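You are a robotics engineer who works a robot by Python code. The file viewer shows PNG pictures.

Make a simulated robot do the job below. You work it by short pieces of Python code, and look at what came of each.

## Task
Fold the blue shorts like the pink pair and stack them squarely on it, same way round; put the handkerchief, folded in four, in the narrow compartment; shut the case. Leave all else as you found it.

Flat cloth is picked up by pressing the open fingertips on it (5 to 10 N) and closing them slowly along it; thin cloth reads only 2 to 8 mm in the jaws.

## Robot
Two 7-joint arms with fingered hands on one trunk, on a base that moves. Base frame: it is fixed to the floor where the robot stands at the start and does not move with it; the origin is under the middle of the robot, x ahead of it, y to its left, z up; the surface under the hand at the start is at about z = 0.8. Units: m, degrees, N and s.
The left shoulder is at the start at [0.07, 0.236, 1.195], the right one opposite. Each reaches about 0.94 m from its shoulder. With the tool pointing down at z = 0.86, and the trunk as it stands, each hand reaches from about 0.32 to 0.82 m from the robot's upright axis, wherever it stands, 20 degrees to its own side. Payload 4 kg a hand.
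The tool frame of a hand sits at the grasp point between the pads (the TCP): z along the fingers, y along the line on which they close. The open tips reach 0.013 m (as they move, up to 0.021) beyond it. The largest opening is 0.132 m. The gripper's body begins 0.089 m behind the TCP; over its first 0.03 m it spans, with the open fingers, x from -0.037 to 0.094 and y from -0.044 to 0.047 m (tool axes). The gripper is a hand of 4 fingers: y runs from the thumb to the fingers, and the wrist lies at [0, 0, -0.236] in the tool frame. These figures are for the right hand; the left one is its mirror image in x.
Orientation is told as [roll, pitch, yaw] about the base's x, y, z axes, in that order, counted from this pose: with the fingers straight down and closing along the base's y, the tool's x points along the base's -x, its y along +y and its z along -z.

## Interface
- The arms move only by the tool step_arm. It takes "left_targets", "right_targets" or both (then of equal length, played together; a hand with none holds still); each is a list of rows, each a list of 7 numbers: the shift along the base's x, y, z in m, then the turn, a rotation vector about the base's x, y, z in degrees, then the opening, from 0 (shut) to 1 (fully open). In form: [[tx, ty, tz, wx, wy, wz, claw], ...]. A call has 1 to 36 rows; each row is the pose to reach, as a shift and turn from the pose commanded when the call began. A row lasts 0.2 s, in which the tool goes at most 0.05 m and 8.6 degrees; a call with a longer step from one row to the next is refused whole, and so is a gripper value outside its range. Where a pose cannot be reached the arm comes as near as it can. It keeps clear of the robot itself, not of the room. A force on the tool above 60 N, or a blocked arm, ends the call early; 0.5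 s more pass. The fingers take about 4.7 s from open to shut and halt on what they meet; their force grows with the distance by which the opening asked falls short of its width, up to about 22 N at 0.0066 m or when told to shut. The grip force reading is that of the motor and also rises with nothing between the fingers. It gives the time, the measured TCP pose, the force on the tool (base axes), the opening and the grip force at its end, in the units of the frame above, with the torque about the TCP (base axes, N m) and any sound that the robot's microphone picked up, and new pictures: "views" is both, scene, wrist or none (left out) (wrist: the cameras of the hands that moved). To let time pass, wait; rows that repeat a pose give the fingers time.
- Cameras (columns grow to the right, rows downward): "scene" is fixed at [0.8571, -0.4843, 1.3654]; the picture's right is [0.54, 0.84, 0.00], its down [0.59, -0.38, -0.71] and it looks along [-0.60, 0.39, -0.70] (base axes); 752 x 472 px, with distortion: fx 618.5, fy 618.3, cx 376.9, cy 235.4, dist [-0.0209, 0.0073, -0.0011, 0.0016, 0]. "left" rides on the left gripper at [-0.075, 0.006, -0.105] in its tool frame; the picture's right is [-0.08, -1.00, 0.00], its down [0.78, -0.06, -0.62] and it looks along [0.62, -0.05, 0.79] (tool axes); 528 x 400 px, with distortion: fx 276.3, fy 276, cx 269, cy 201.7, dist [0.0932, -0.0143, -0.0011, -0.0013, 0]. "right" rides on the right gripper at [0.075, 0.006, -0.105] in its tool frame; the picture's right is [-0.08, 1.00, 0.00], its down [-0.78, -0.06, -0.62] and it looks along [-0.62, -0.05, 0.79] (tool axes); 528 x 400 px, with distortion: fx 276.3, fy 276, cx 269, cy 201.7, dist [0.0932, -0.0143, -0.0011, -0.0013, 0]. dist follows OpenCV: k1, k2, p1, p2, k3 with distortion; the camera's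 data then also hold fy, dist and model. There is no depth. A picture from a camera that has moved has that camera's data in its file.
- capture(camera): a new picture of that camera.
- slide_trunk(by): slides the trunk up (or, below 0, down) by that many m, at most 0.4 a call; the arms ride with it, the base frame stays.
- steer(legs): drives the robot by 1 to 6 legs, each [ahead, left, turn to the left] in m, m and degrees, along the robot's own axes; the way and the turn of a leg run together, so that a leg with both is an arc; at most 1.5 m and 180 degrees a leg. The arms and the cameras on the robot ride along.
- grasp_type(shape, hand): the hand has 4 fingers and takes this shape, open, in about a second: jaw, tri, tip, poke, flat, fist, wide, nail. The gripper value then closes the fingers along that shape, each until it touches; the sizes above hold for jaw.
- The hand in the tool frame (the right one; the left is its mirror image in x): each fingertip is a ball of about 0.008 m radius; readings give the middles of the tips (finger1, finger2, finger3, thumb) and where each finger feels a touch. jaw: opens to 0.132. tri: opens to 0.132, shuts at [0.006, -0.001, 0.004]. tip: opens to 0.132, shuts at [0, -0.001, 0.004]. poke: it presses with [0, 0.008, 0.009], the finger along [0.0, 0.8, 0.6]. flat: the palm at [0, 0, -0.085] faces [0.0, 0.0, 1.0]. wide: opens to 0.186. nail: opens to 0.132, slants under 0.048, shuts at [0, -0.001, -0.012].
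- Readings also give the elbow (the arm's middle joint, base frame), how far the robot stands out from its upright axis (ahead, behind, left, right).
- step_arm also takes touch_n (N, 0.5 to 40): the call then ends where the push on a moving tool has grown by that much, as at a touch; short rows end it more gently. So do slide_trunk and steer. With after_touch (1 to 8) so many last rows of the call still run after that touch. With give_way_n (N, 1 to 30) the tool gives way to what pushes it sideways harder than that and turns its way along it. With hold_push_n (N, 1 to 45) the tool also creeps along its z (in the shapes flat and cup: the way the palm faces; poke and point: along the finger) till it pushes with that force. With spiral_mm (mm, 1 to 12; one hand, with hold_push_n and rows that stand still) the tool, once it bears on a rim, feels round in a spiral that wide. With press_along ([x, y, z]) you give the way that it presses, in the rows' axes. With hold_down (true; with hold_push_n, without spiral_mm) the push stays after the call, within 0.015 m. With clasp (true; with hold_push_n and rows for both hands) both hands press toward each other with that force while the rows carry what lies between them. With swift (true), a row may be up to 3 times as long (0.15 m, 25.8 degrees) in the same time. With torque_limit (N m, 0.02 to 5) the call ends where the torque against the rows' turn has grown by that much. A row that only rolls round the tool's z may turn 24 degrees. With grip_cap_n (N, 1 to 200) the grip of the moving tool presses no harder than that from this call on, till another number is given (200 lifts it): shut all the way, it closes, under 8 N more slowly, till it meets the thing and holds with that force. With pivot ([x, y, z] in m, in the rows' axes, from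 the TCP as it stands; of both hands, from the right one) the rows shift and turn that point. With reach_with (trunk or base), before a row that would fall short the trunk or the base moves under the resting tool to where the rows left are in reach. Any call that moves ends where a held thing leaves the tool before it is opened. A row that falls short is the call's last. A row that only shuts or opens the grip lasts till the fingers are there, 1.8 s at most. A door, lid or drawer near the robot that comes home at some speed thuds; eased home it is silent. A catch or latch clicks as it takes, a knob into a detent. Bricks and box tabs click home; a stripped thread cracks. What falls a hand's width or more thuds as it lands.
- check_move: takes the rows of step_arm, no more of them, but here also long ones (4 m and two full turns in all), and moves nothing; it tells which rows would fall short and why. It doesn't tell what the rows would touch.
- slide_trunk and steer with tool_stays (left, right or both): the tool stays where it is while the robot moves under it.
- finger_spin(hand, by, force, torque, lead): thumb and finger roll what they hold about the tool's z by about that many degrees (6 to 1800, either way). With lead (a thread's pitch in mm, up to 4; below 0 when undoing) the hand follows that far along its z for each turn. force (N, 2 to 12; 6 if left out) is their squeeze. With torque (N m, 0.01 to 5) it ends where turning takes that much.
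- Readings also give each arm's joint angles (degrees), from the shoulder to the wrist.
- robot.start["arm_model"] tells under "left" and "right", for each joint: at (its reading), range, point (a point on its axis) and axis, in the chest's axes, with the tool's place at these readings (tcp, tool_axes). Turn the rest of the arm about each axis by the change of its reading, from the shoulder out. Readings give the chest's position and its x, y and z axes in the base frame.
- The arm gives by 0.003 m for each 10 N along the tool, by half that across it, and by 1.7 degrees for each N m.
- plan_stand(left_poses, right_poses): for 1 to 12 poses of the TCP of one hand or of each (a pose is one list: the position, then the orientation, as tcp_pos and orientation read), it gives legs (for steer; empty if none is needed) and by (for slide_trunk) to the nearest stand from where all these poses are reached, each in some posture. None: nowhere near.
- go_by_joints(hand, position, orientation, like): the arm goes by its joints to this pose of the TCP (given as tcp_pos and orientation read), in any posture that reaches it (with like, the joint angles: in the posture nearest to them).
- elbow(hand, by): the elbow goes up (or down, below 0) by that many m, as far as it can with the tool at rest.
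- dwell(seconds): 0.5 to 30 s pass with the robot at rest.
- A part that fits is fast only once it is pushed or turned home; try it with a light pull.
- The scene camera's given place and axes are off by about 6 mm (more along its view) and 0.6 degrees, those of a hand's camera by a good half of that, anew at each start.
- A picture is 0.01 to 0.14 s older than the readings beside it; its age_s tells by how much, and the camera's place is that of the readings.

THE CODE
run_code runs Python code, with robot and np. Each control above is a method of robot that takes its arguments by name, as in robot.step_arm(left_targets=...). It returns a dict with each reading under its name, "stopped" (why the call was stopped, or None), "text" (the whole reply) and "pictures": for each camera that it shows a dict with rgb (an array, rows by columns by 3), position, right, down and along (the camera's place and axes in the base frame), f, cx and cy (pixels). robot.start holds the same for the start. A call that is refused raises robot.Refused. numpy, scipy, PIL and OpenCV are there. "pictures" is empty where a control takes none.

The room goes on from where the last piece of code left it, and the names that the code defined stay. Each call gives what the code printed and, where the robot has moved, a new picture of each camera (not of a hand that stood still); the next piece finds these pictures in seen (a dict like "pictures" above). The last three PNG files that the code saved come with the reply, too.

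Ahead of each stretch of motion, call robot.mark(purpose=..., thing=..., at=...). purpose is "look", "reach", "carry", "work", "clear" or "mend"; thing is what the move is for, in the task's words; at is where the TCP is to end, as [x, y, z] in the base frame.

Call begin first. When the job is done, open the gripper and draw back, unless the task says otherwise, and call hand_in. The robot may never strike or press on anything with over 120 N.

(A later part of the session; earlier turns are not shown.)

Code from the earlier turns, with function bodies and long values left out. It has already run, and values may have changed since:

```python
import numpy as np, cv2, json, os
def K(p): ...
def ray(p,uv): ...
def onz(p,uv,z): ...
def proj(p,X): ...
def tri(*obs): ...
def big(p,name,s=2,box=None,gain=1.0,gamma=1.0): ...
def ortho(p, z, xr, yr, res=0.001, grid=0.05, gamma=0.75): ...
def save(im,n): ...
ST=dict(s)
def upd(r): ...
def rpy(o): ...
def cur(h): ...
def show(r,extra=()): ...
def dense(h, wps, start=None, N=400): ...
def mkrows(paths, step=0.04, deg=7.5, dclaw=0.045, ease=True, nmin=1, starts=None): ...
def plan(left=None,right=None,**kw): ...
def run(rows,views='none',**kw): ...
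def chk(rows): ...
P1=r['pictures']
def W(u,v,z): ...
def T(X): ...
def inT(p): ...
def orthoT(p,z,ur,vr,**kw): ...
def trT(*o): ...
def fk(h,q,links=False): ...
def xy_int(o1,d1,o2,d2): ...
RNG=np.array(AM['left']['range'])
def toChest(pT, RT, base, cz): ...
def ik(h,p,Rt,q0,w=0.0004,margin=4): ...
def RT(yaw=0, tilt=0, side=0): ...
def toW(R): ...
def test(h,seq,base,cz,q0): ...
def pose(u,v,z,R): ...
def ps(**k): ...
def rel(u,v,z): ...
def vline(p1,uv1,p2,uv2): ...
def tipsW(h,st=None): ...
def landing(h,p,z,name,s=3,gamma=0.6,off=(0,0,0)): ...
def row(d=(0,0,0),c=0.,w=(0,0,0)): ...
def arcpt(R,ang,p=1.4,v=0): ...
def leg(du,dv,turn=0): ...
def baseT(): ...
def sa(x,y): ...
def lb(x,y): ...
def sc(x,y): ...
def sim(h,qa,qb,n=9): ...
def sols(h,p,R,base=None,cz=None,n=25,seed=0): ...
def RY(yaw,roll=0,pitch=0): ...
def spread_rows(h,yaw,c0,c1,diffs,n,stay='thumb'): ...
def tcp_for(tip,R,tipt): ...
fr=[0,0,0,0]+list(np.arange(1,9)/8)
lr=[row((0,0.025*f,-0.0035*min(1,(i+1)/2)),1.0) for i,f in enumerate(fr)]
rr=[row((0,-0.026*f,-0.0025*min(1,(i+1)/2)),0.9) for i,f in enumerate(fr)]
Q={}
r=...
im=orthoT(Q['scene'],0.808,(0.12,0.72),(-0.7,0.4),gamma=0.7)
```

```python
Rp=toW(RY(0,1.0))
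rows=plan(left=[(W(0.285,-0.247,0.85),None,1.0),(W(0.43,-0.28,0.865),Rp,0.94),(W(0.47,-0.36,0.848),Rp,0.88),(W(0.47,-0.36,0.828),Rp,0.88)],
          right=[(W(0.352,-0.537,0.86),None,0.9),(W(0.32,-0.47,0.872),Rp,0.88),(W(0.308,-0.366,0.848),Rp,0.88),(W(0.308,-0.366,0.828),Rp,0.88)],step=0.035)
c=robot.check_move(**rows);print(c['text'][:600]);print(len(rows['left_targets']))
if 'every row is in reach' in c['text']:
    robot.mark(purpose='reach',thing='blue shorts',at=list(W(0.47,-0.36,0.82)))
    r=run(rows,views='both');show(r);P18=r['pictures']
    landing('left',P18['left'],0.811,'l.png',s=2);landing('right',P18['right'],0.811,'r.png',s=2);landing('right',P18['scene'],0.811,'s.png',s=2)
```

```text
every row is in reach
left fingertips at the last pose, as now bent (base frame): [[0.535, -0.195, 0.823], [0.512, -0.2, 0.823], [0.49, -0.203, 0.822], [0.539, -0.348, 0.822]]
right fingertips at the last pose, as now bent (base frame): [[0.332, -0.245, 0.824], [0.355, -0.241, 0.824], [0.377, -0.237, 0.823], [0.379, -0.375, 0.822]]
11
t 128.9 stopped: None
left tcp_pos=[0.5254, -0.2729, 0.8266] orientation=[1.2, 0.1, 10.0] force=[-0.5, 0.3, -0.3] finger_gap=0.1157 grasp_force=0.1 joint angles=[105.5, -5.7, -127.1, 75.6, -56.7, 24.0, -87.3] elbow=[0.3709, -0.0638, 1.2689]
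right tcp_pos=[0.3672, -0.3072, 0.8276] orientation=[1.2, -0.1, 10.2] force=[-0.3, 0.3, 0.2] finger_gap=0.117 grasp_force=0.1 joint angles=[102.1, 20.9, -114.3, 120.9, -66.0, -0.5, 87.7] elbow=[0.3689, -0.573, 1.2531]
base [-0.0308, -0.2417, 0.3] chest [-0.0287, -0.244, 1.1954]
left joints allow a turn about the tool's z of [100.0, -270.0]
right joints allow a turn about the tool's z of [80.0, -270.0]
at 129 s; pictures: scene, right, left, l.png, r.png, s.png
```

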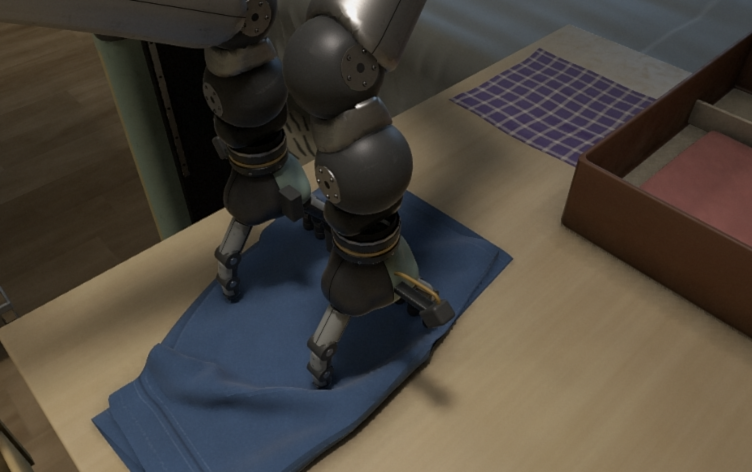

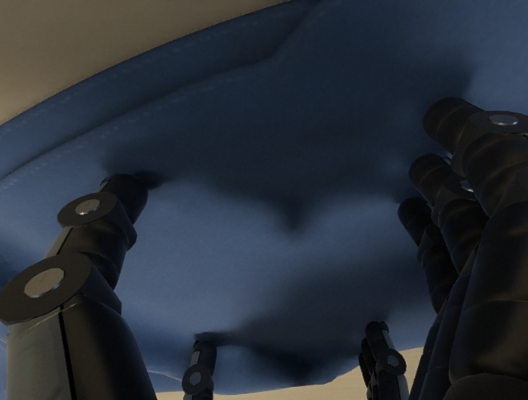

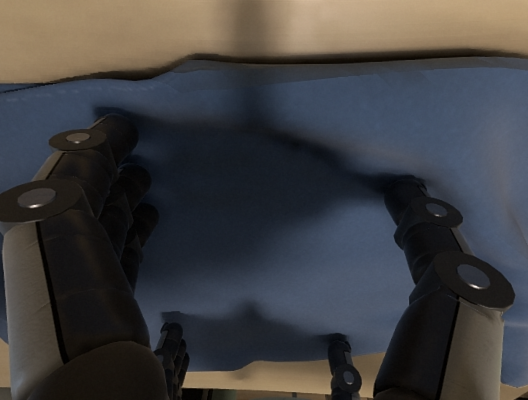

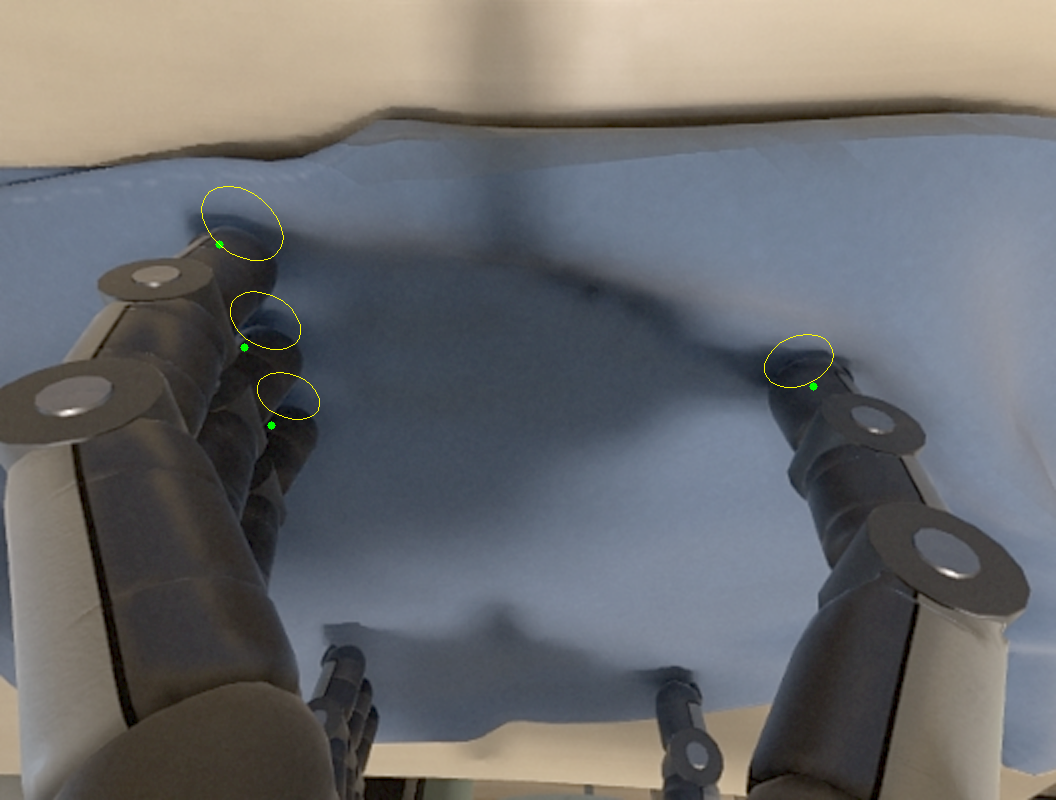

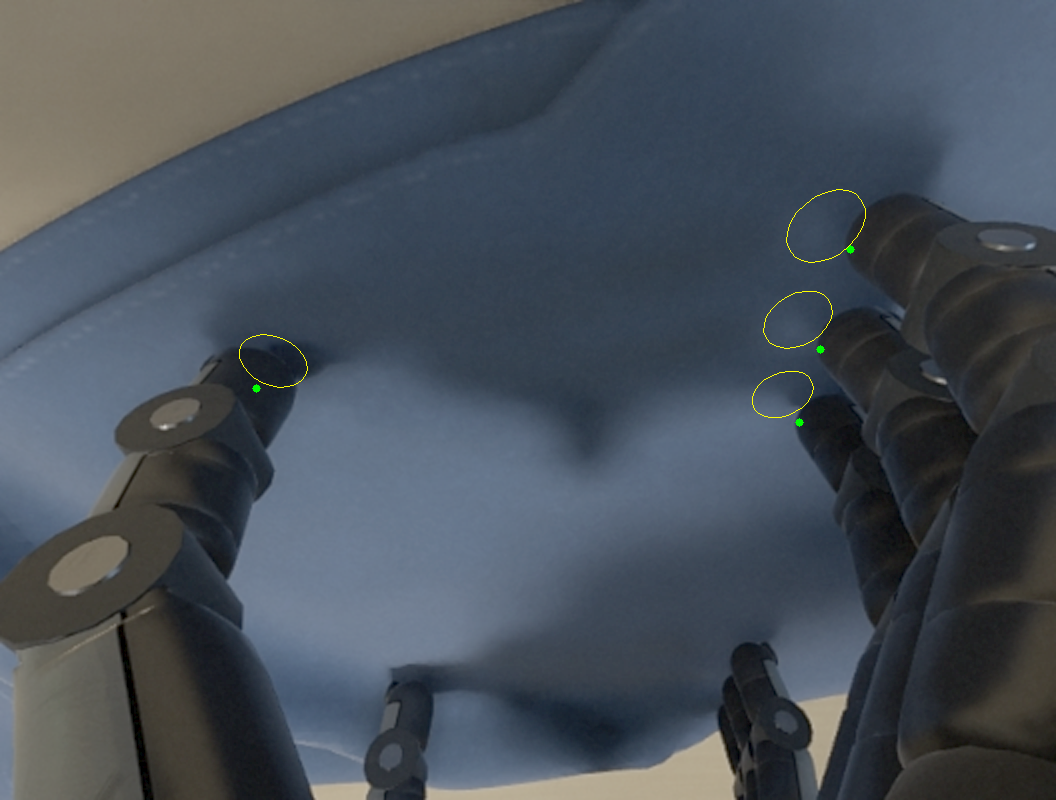

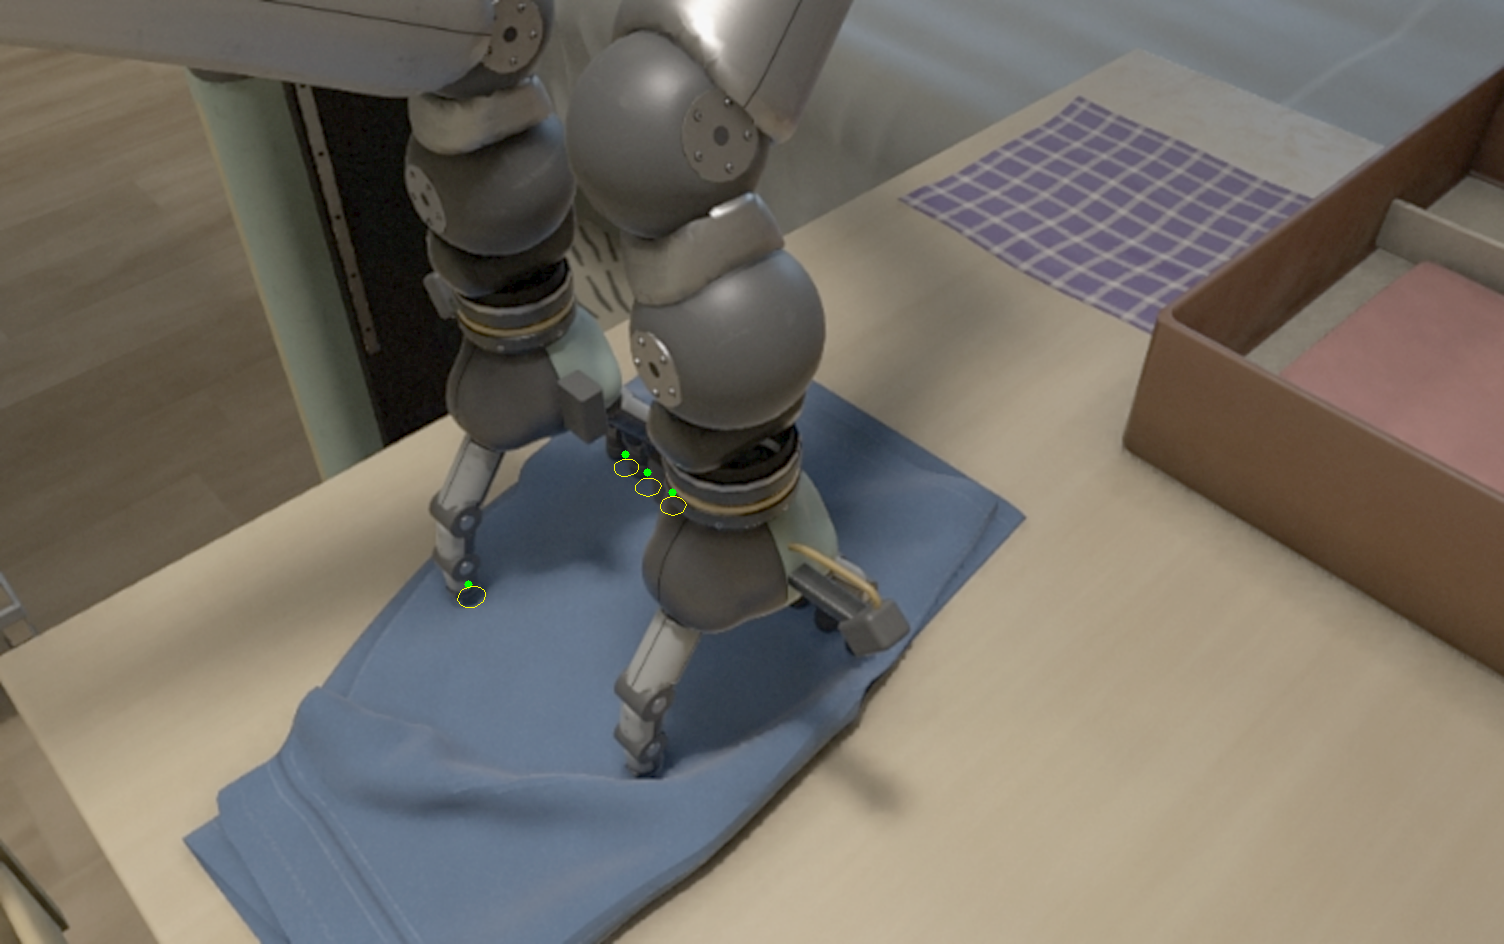

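```python
robot.mark(purpose='reach',thing='blue shorts',at=list(W(0.47,-0.36,0.818)))
rl=[row((0,0,-0.004),0.88),row((0,0,-0.007),0.88)]+[row((0,0,-0.007),0.88)]*3
rr=[row((0,0,-0.004),0.88),row((0,0,-0.007),0.88)]+[row((0,0,-0.007),0.88)]*3
r=run({'left_targets':rl,'right_targets':rr},hold_push_n=8);show(r)
print([l for l in r['text'].split('\n') if 'touch' in l.lower()])
print(np.array([T(t) for t in tipsW('left')]).round(3));print(np.array([T(t) for t in tipsW('right')]).round(3))
```

```text
t 130.4 stopped: None
left tcp_pos=[0.5259, -0.2731, 0.818] orientation=[0.7, -0.1, 10.0] force=[0.5, -0.3, 8.0] finger_gap=0.1152 grasp_force=0.0 joint angles=[104.4, -5.6, -127.5, 75.1, -55.9, 23.1, -87.4] elbow=[0.3722, -0.064, 1.2631]
right tcp_pos=[0.3668, -0.3065, 0.8172] orientation=[0.8, -0.3, 10.2] force=[0.3, 1.2, 7.7] finger_gap=0.1154 grasp_force=0.0 joint angles=[100.8, 20.2, -115.0, 119.9, -65.8, -1.9, 87.3] elbow=[0.371, -0.569, 1.2449]
base [-0.0307, -0.2417, 0.3] chest [-0.0303, -0.2437, 1.1954]
left_mean force [0.23, 0.38, 9.0]
right_mean force [0.27, 0.59, 8.32]
left joints allow a turn about the tool's z of [100.0, -270.0]
right joints allow a turn about the tool's z of [90.0, -270.0]
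[]
[[ 0.493 -0.295  0.814]
 [ 0.47  -0.294  0.814]
 [ 0.447 -0.295  0.814]
 [ 0.47  -0.428  0.814]]
[[ 0.285 -0.3    0.814]
 [ 0.308 -0.3    0.813]
 [ 0.33  -0.299  0.813]
 [ 0.309 -0.433  0.813]]
at 130 s; pictures: scene, right, left
```

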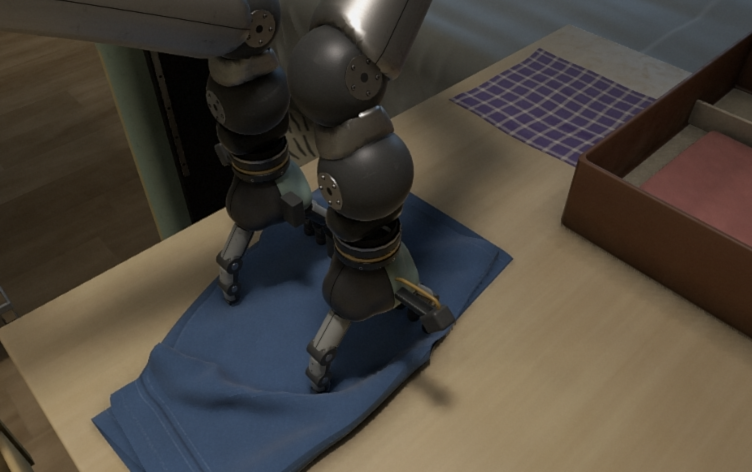

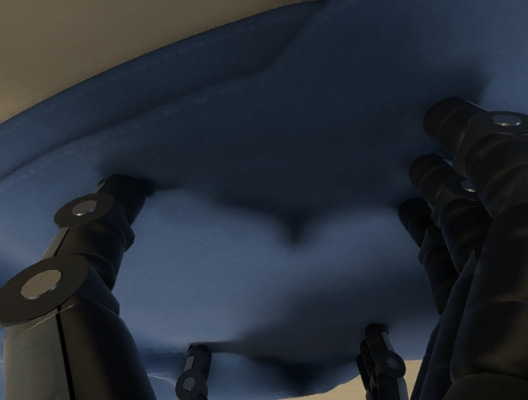

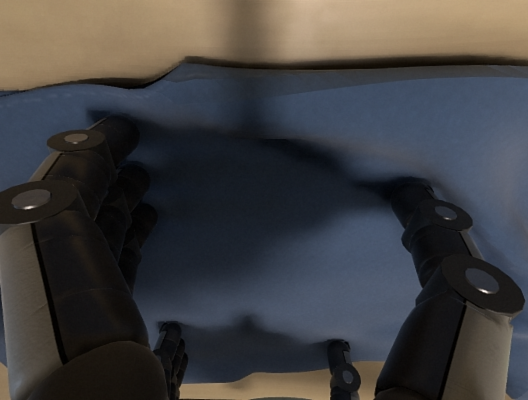

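```python
robot.mark(purpose='work',thing='blue shorts',at=list(W(0.47,-0.36,0.818)))
cs=list(np.linspace(0.88,0,24)[1:])+[0,0]
rl=[row((0,0,0),c) for c in cs]
r=run({'left_targets':rl,'right_targets':rl},hold_push_n=7.5,grip_cap_n=14,views='both');show(r);P19=r['pictures']
big(P19['scene'],'s.png',2,gamma=0.7);big(P19['left'],'l.png',2,gamma=0.6);big(P19['right'],'r.png',2,gamma=0.6)
```

```text
t 138.6 stopped: None
left tcp_pos=[0.5258, -0.2716, 0.8184] orientation=[1.3, 0.0, 10.1] force=[-0.9, 2.0, 8.9] finger_gap=0.012 grasp_force=14.1 joint angles=[104.5, -6.1, -127.6, 74.7, -56.4, 23.5, -87.5] elbow=[0.3721, -0.066, 1.2631]
right tcp_pos=[0.3672, -0.3053, 0.8179] orientation=[1.4, -0.4, 10.2] force=[1.6, 1.6, 8.1] finger_gap=0.0148 grasp_force=13.9 joint angles=[100.6, 20.8, -114.8, 120.1, -65.5, -2.1, 86.9] elbow=[0.37, -0.572, 1.2451]
base [-0.0308, -0.2417, 0.3] chest [-0.0304, -0.2433, 1.1955]
left_mean force [-0.39, 0.33, 7.47]
right_mean force [0.38, 0.61, 7.33]
left joints allow a turn about the tool's z of [100.0, -270.0]
right joints allow a turn about the tool's z of [90.0, -270.0]
at 139 s; pictures: scene, right, left, s.png, l.png, r.png
```

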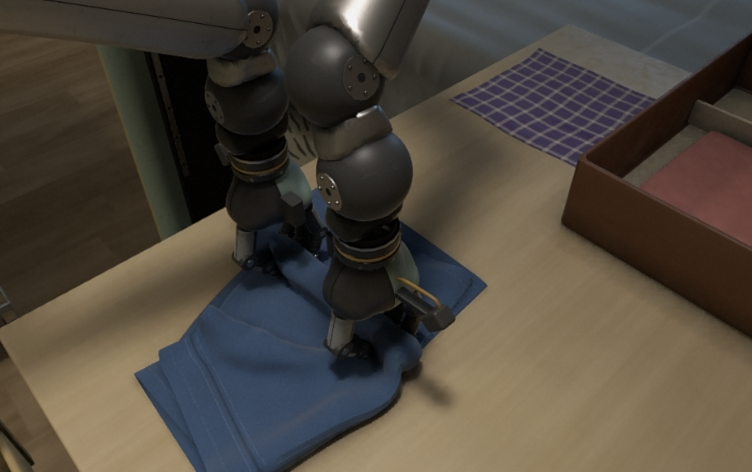

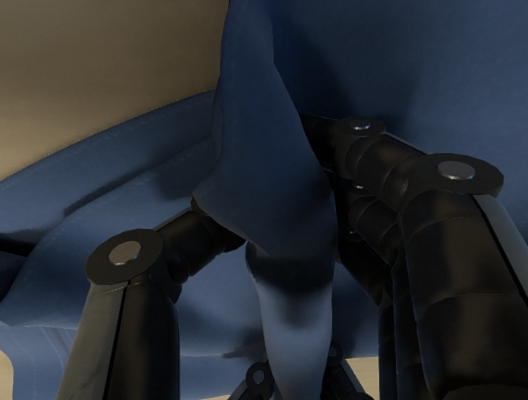

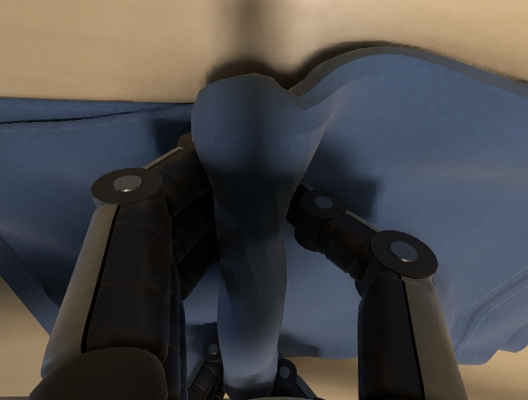

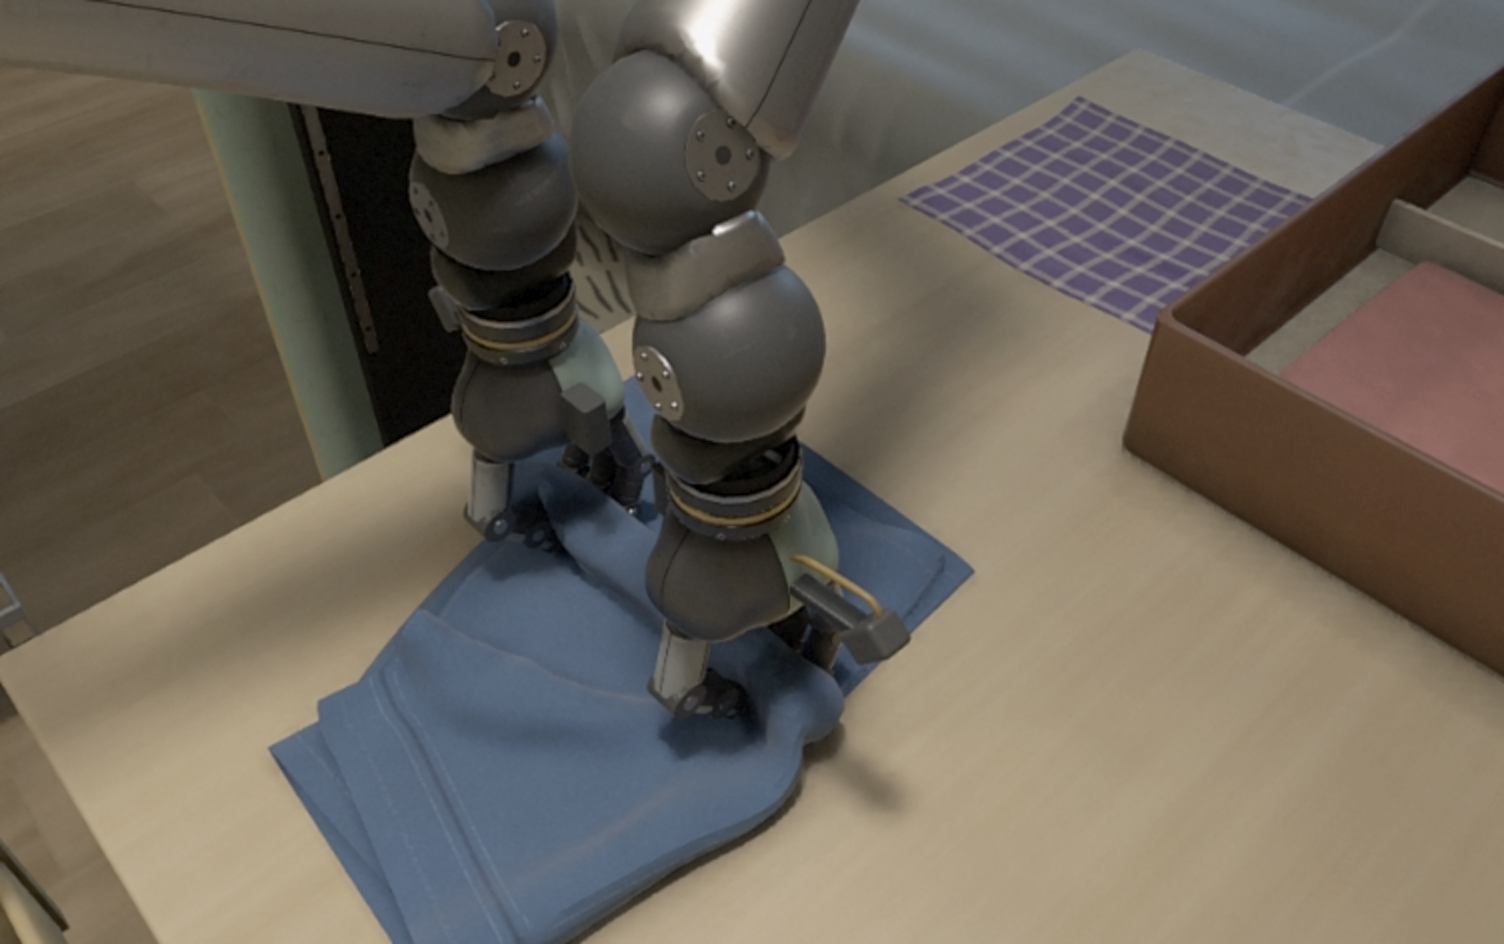

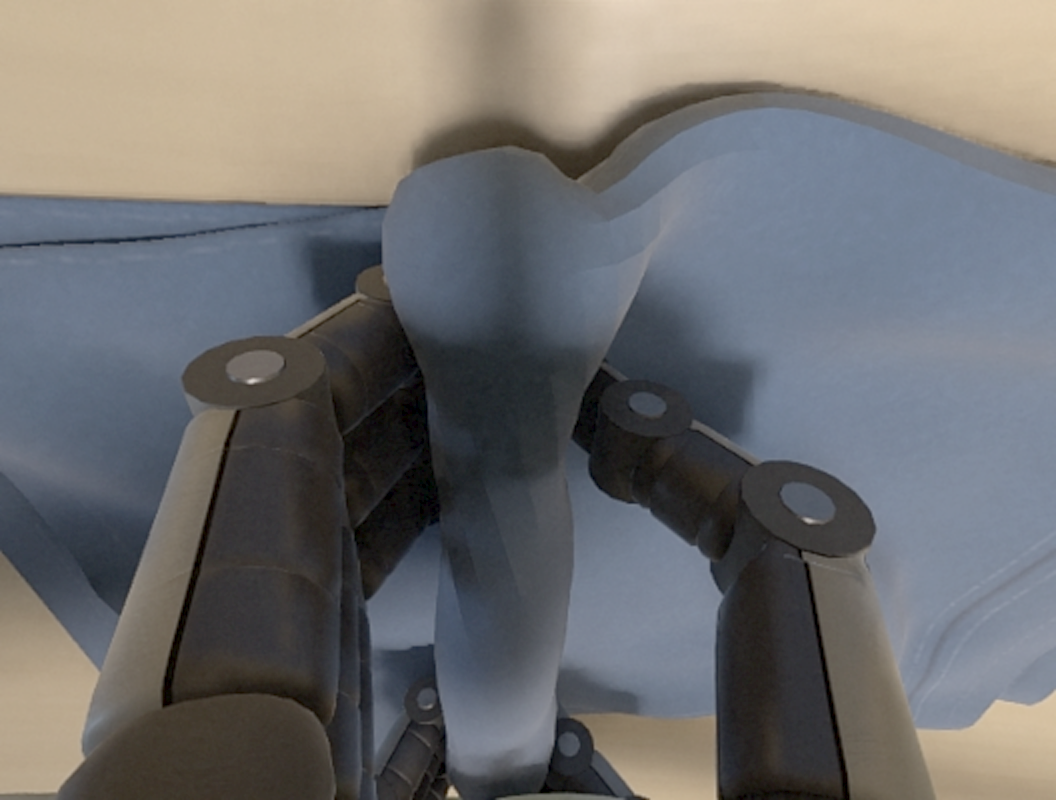

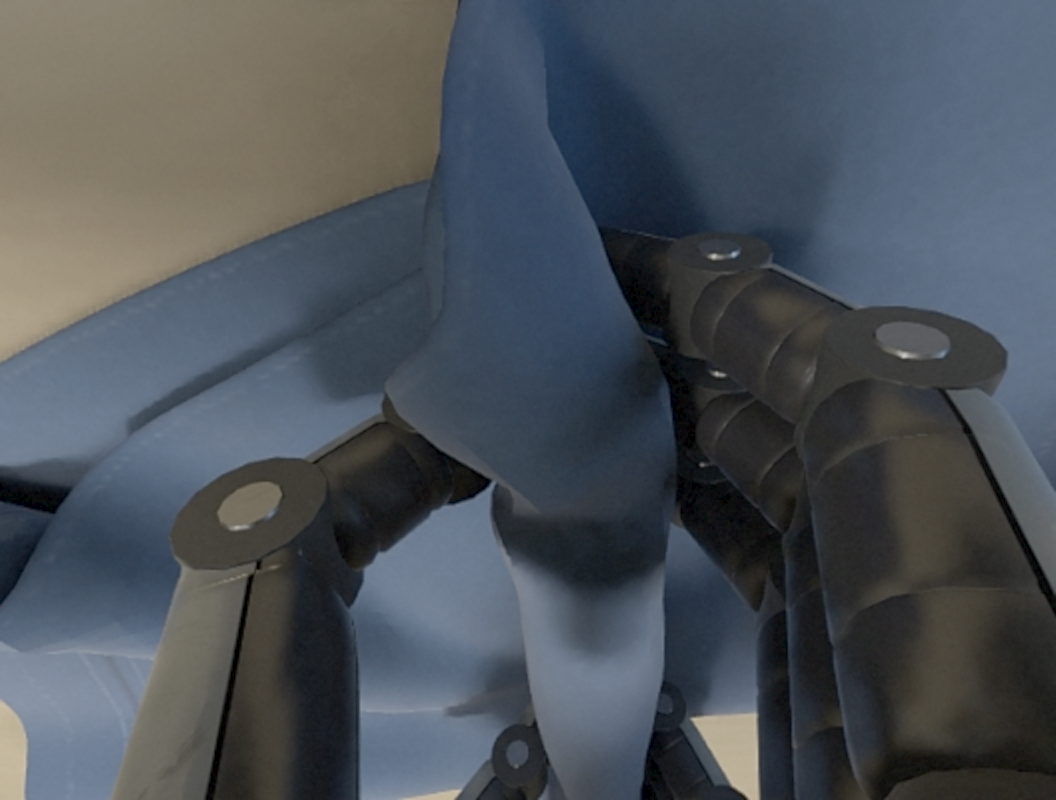

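```python
print(RNG)
qL=np.array(ST['left_joint angles']);qR=np.array(ST['right_joint angles'])
b0=tuple(baseT());print(b0)
def pair(c,yaw,tilt,z,d=0.162):
    e=np.array([np.cos(np.radians(yaw)),np.sin(np.radians(yaw))])*d/2
    return (np.r_[np.array(c)+e,z],RT(yaw,tilt)),(np.r_[np.array(c)-e,z],RT(yaw,tilt))
for cz in (1.195,1.30):
    print('cz',cz)
    seq=[pair((0.39,-0.363),0,0,0.95),pair((0.39,-0.363),0,0,1.05),pair((0.40,-0.33),20,0,1.13),pair((0.42,-0.28),50,0,1.14),pair((0.44,-0.25),80,0,1.14)]
    ql=test('left',[a[0] for a in seq],b0,cz,qL);qr=test('right',[a[1] for a in seq],b0,cz,qR)
    b1=(0.09,0.01,8)
    seq=[pair((0.62,0.10),90,0,1.14),pair((0.76,0.148),90,20,1.12),pair((0.77,0.148),90,20,1.03),pair((0.68,0.148),90,20,0.93),pair((0.585,0.148),90,20,0.85)]
    ql=test('left',[a[0] for a in seq],b1,cz,ql);qr=test('right',[a[1] for a in seq],b1,cz,qr)
```

```text
[[ -66.  170.]
 [ -23.  147.]
 [-147.  147.]
 [   2.  144.]
 [ -84.   84.]
 [-115.  115.]
 [-172.  172.]]
(np.float64(-0.072), np.float64(-0.233), np.float64(-9.7))
cz 1.195
left [ 0.47 -0.36  0.95] err 0.000 0.0 [ 116.   -3. -120.   78.  -65.   32.  -90.] elbow [0.38 0.19 1.34]
left [ 0.47 -0.36  1.05] err 0.000 0.0 [ 125.   -4. -117.   73.  -73.   43.  -96.] elbow [0.35 0.19 1.38]
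left [ 0.48 -0.3   1.13] err 0.000 0.0 [ 134.    3. -118.   75.  -80.   49.  -85.] elbow [0.33 0.23 1.43]
left [ 0.47 -0.22  1.14] err 0.000 0.0 [ 138.   15. -120.   87.  -80.   47.  -57.] elbow [0.31 0.3  1.44]
left [ 0.45 -0.17  1.14] err 0.000 0.0 [ 141.   23. -120.   96.  -80.   45.  -26.] elbow [0.28 0.35 1.44]
right [ 0.31 -0.36  0.95] err 0.000 0.0 [ 115.   23. -104.  124.  -73.   17.   91.] elbow [ 0.37 -0.34  1.33]
right [ 0.31 -0.36  1.05] err 0.000 0.0 [125.  24. -97. 121. -79.  31.  88.] elbow [ 0.34 -0.35  1.38]
right [ 0.32 -0.36  1.13] err 0.000 0.0 [ 137.   21. -101.  112.  -80.   43.   60.] elbow [ 0.3  -0.33  1.44]
right [ 0.37 -0.34  1.14] err 0.000 0.0 [ 140.   14. -108.  101.  -76.   46.   24.] elbow [ 0.3  -0.29  1.45]
right [ 0.43 -0.33  1.14] err 0.000 0.0 [ 142.    5. -120.   87.  -69.   53.  -11.] elbow [ 0.29 -0.23  1.46]
left [0.62 0.18 1.14] err 0.000 0.0 [ 138.   11. -123.   83.  -77.   49.  -35.] elbow [0.31 0.28 1.44]
left [0.76 0.23 1.12] err 0.000 0.0 [ 131.   14. -127.   74.  -63.   30.  -37.] elbow [0.34 0.3  1.41]
left [0.77 0.23 1.03] err 0.000 0.0 [ 123.   15. -128.   77.  -57.   21.  -33.] elbow [0.36 0.3  1.37]
left [0.68 0.23 0.93] err 0.000 0.0 [ 120.   25. -129.  103.  -52.    3.  -22.] elbow [0.36 0.36 1.34]
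left [0.58 0.23 0.85] err 0.000 0.0 [ 115.   29. -133.  120.  -49.  -14.  -14.] elbow [0.36 0.39 1.31]
right [0.62 0.02 1.14] err 0.000 0.0 [ 142.   10. -124.   88.  -70.   52.  -10.] elbow [ 0.29 -0.27  1.46]
right [0.76 0.07 1.12] err 0.000 0.0 [ 134.   -1. -130.   72.  -61.   35.  -10.] elbow [ 0.33 -0.2   1.42]
right [0.77 0.07 1.03] err 0.000 0.0 [ 126.    0. -131.   75.  -56.   25.   -6.] elbow [ 0.36 -0.21  1.39]
right [0.68 0.07 0.93] err 0.000 0.0 [ 122.    3. -129.   97.  -54.    8.   10.] elbow [ 0.37 -0.23  1.37]
right [0.58 0.07 0.85] err 0.000 0.0 [ 116.   -0. -129.  111.  -54.   -6.   25.] elbow [ 0.39 -0.21  1.33]
cz 1.3
left [ 0.47 -0.36  0.95] err 0.000 0.0 [ 107.   -5. -126.   76.  -57.   25.  -87.] elbow [0.4  0.18 1.38]
left [ 0.47 -0.36  1.05] err 0.000 0.0 [ 116.   -3. -120.   78.  -65.   32.  -90.] elbow [0.38 0.19 1.44]
left [ 0.48 -0.3   1.13] err 0.000 0.0 [ 123.    7. -115.   84.  -73.   35.  -76.] elbow [0.37 0.25 1.48]
left [ 0.47 -0.22  1.14] err 0.000 0.0 [ 124.   21. -113.   95.  -78.   31.  -49.] elbow [0.35 0.33 1.48]
left [ 0.45 -0.17  1.14] err 0.000 0.0 [ 125.   30. -112.  104.  -80.   29.  -19.] elbow [0.33 0.38 1.47]
right [ 0.31 -0.36  0.95] err 0.000 0.0 [ 103.   20. -113.  121.  -68.    2.   89.] elbow [ 0.4  -0.33  1.37]
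right [ 0.31 -0.36  1.05] err 0.000 0.0 [ 114.   23. -105.  124.  -73.   16.   91.] elbow [ 0.37 -0.34  1.43]
right [ 0.32 -0.36  1.13] err 0.000 0.0 [ 123.   22. -101.  119.  -76.   28.   67.] elbow [ 0.35 -0.34  1.48]
right [ 0.37 -0.34  1.14] err 0.000 0.0 [ 126.   17. -106.  108.  -74.   31.   32.] elbow [ 0.35 -0.3   1.49]
right [ 0.43 -0.33  1.14] err 0.000 0.0 [ 128.    9. -115.   95.  -69.   36.   -5.] elbow [ 0.35 -0.26  1.5 ]
left [0.62 0.18 1.14] err 0.000 0.0 [ 123.   18. -113.   90.  -78.   31.  -29.] elbow [0.36 0.32 1.48]
left [0.76 0.23 1.12] err 0.000 0.0 [ 119.   19. -119.   79.  -63.   14.  -36.] elbow [0.37 0.33 1.45]
left [0.77 0.23 1.03] err 0.000 0.0 [ 110.   18. -122.   78.  -57.    8.  -36.] elbow [0.39 0.32 1.4 ]
left [0.68 0.23 0.93] err 0.000 0.0 [ 104.   26. -125.   98.  -51.   -9.  -28.] elbow [0.38 0.37 1.36]
left [0.58 0.23 0.85] err 0.000 0.0 [  97.   30. -130.  111.  -46.  -25.  -23.] elbow [0.38 0.39 1.32]
right [0.62 0.02 1.14] err 0.000 0.0 [ 128.   15. -118.   95.  -70.   35.   -4.] elbow [ 0.35 -0.3   1.5 ]
right [0.76 0.07 1.12] err 0.000 0.0 [ 123.    3. -125.   77.  -61.   19.   -8.] elbow [ 0.37 -0.23  1.48]
right [0.77 0.07 1.03] err 0.000 0.0 [ 114.    2. -128.   76.  -56.   12.   -7.] elbow [ 0.39 -0.22  1.42]
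right [0.68 0.07 0.93] err 0.000 0.0 [ 107.    3. -129.   92.  -54.   -4.    7.] elbow [ 0.4  -0.23  1.39]
right [0.58 0.07 0.85] err 0.000 0.0 [  99.   -1. -131.  102.  -54.  -17.   19.] elbow [ 0.41 -0.2   1.34]
at 139 s; pictures: none, as the robot has not moved
```

```python
robot.mark(purpose='carry',thing='blue shorts',at=list(W(0.47,-0.36,1.05)))
dz=np.cumsum([0.005,0.009,0.013,0.017,0.02,0.022,0.024,0.025,0.025,0.025,0.022,0.015,0.008])
rl=[row((0,0,z),0) for z in dz]
r=run({'left_targets':rl,'right_targets':rl},views='both');show(r);P20=r['pictures']
big(P20['scene'],'s.png',2,gamma=0.7);big(P20['left'],'l.png',2,gamma=0.6);big(P20['right'],'r.png',2,gamma=0.6)
```

```text
t 141.7 stopped: None
left tcp_pos=[0.5255, -0.273, 1.045] orientation=[0.9, 0.2, 9.9] force=[-1.3, -0.5, -1.8] finger_gap=0.0087 grasp_force=13.9 joint angles=[127.4, -4.1, -120.2, 74.9, -69.4, 44.3, -93.9] elbow=[0.3179, -0.0568, 1.3919]
right tcp_pos=[0.3673, -0.3066, 1.045] orientation=[1.2, 0.1, 10.2] force=[1.4, 0.7, -1.2] finger_gap=0.0111 grasp_force=14.6 joint angles=[130.6, 24.8, -103.9, 122.8, -71.3, 32.7, 89.5] elbow=[0.2929, -0.595, 1.4031]
base [-0.0308, -0.2417, 0.3] chest [-0.0292, -0.244, 1.1946]
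left joints allow a turn about the tool's z of [100.0, -270.0]
right joints allow a turn about the tool's z of [80.0, -270.0]
at 142 s; pictures: scene, right, left, s.png, l.png, r.png
```

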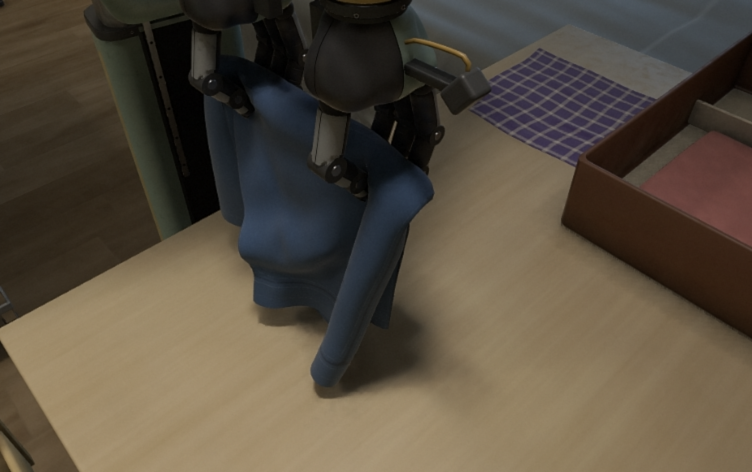

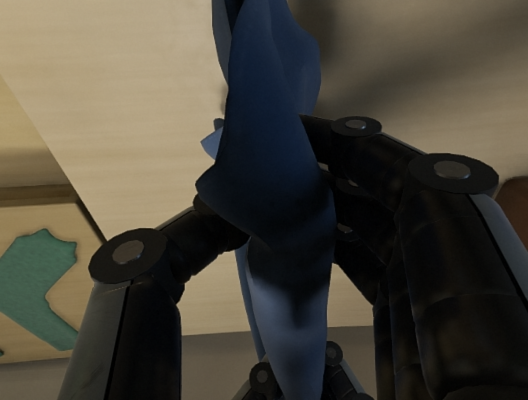

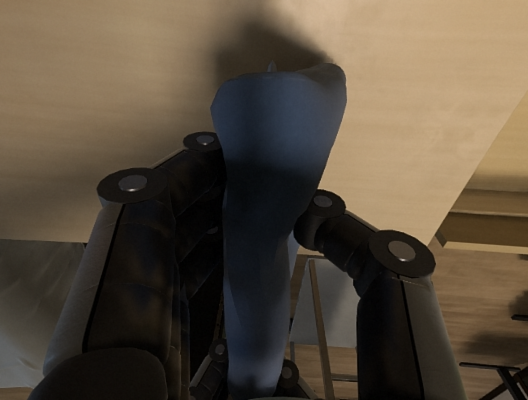

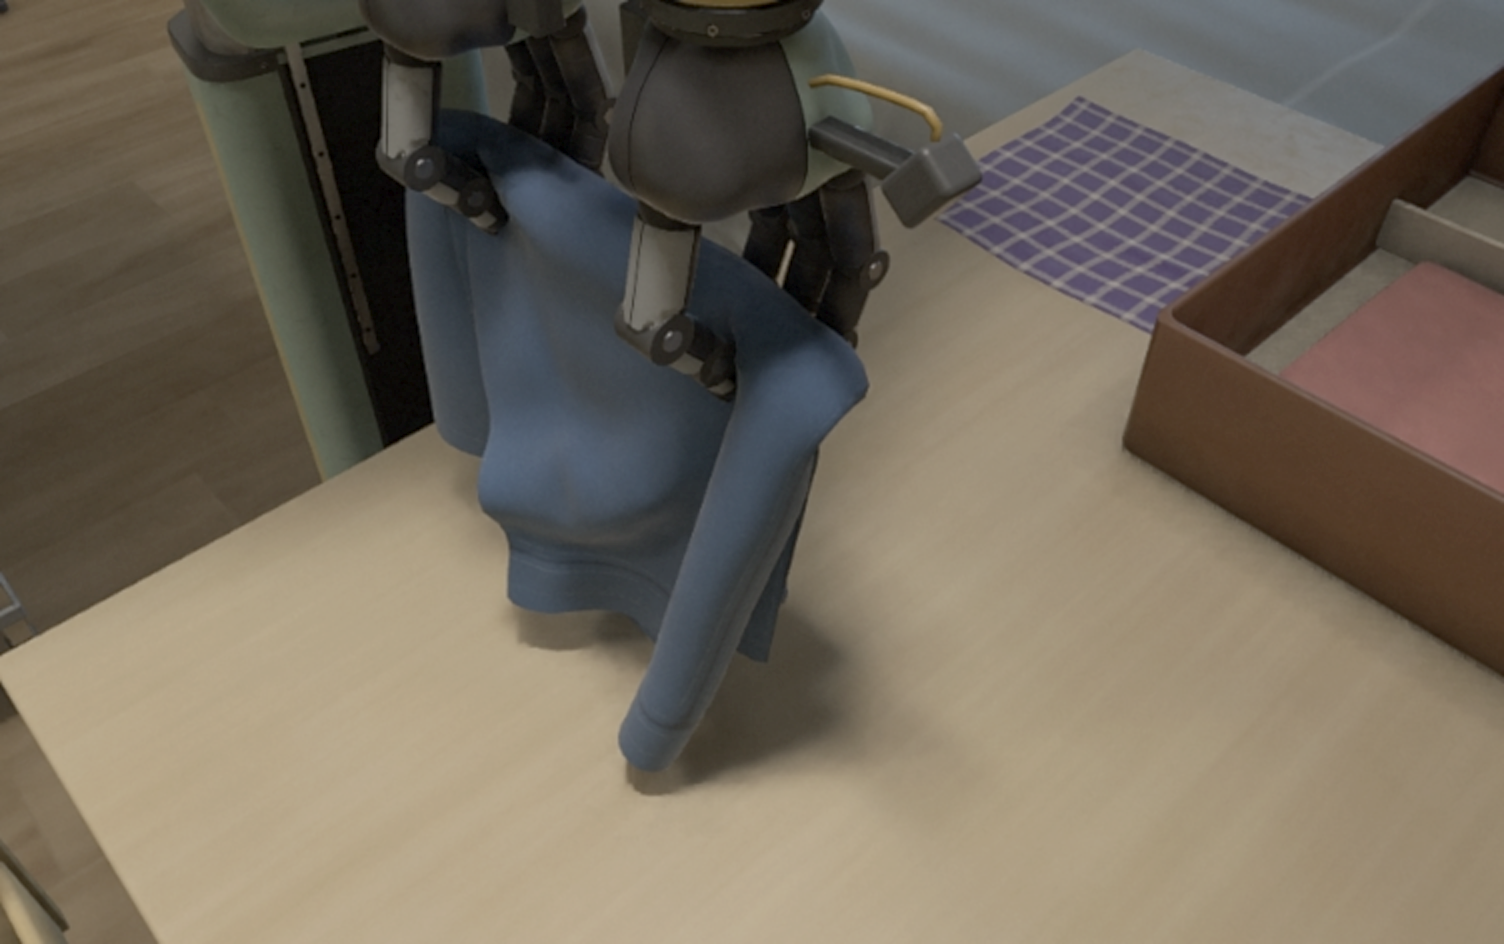

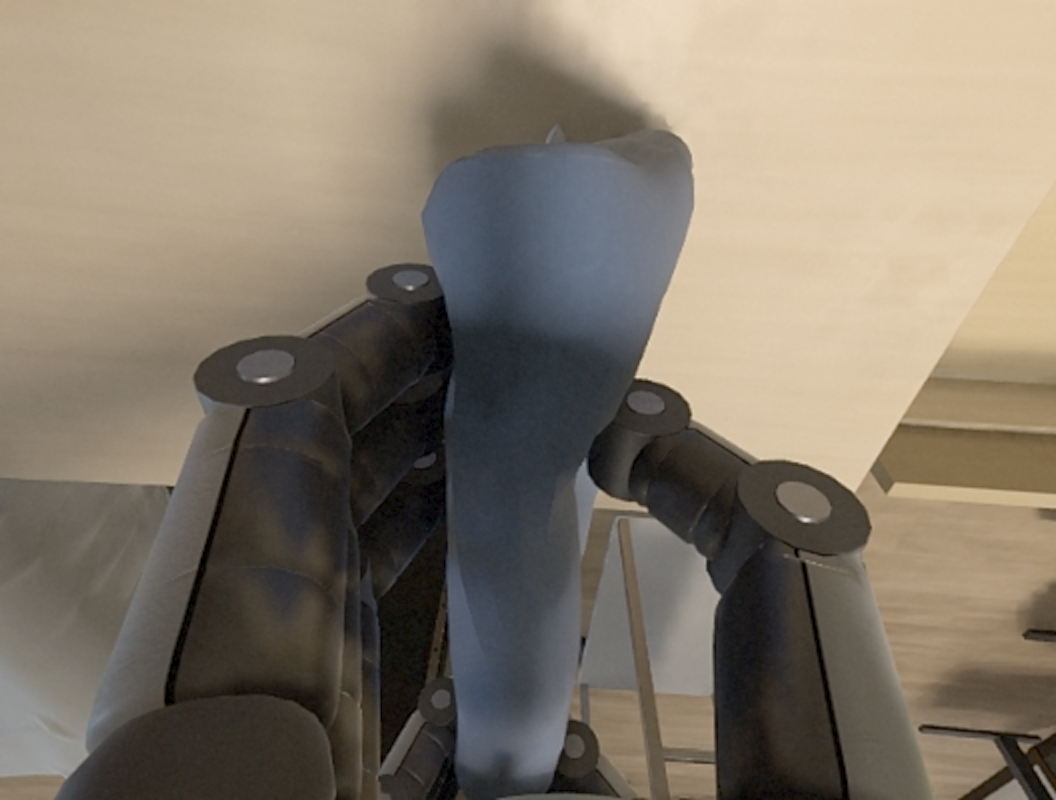

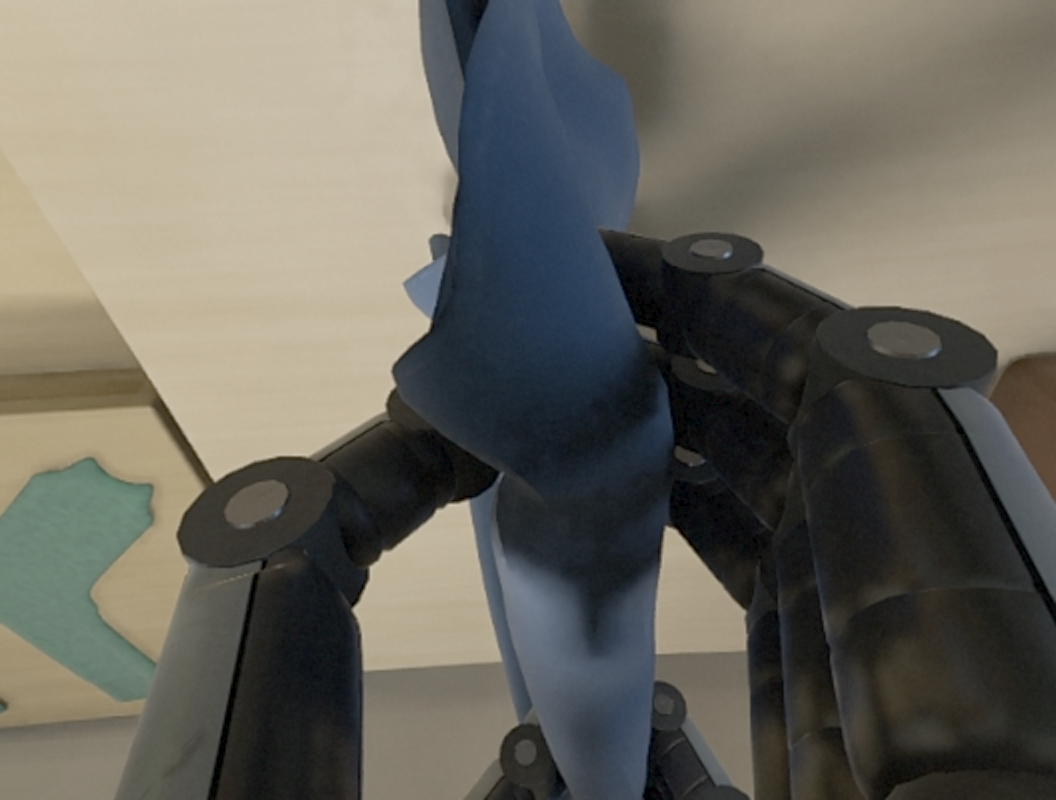

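```python
print(trT((P20['scene'],(325,382)),(P20['left'],(334,66))))
print(trT((P20['scene'],(256,300)),(P20['right'],(217,121))))
print(trT((P20['scene'],(384,329)),(P20['left'],(277,64))))
for uv in [(325,388),(272,318),(420,350)]:
    print(T(onz(P20['scene'],uv,0.802)).round(3))
for z in (0.81,0.82,0.83,0.84,0.85):
    print(z,[T(onz(P20['scene'],uv,z)).round(3) for uv in [(325,382),(256,300),(300,305),(384,329)]])
big(P20['scene'],'s.png',4,box=(180,30,470,420),gamma=0.55)
```

```text
(array([ 0.4729, -0.4289,  0.8168]), [np.float64(3.6), np.float64(3.6)])
(array([ 0.3513, -0.4266,  0.8406]), [np.float64(2.3), np.float64(2.3)])
(array([ 0.4843, -0.3636,  0.8615]), [np.float64(1.1), np.float64(1.4)])
[ 0.467 -0.43   0.802]
[ 0.355 -0.416  0.802]
[ 0.501 -0.323  0.802]
0.81 [array([ 0.466, -0.428,  0.81 ]), array([ 0.326, -0.417,  0.81 ]), array([ 0.367, -0.384,  0.81 ]), array([ 0.457, -0.336,  0.81 ])]
0.82 [array([ 0.471, -0.431,  0.82 ]), array([ 0.334, -0.421,  0.82 ]), array([ 0.374, -0.389,  0.82 ]), array([ 0.463, -0.342,  0.82 ])]
0.83 [array([ 0.476, -0.435,  0.83 ]), array([ 0.342, -0.425,  0.83 ]), array([ 0.381, -0.393,  0.83 ]), array([ 0.468, -0.347,  0.83 ])]
0.84 [array([ 0.482, -0.439,  0.84 ]), array([ 0.35 , -0.429,  0.84 ]), array([ 0.388, -0.397,  0.84 ]), array([ 0.474, -0.352,  0.84 ])]
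0.85 [array([ 0.487, -0.442,  0.85 ]), array([ 0.357, -0.432,  0.85 ]), array([ 0.395, -0.402,  0.85 ]), array([ 0.479, -0.357,  0.85 ])]
at 142 s; pictures: s.png
```

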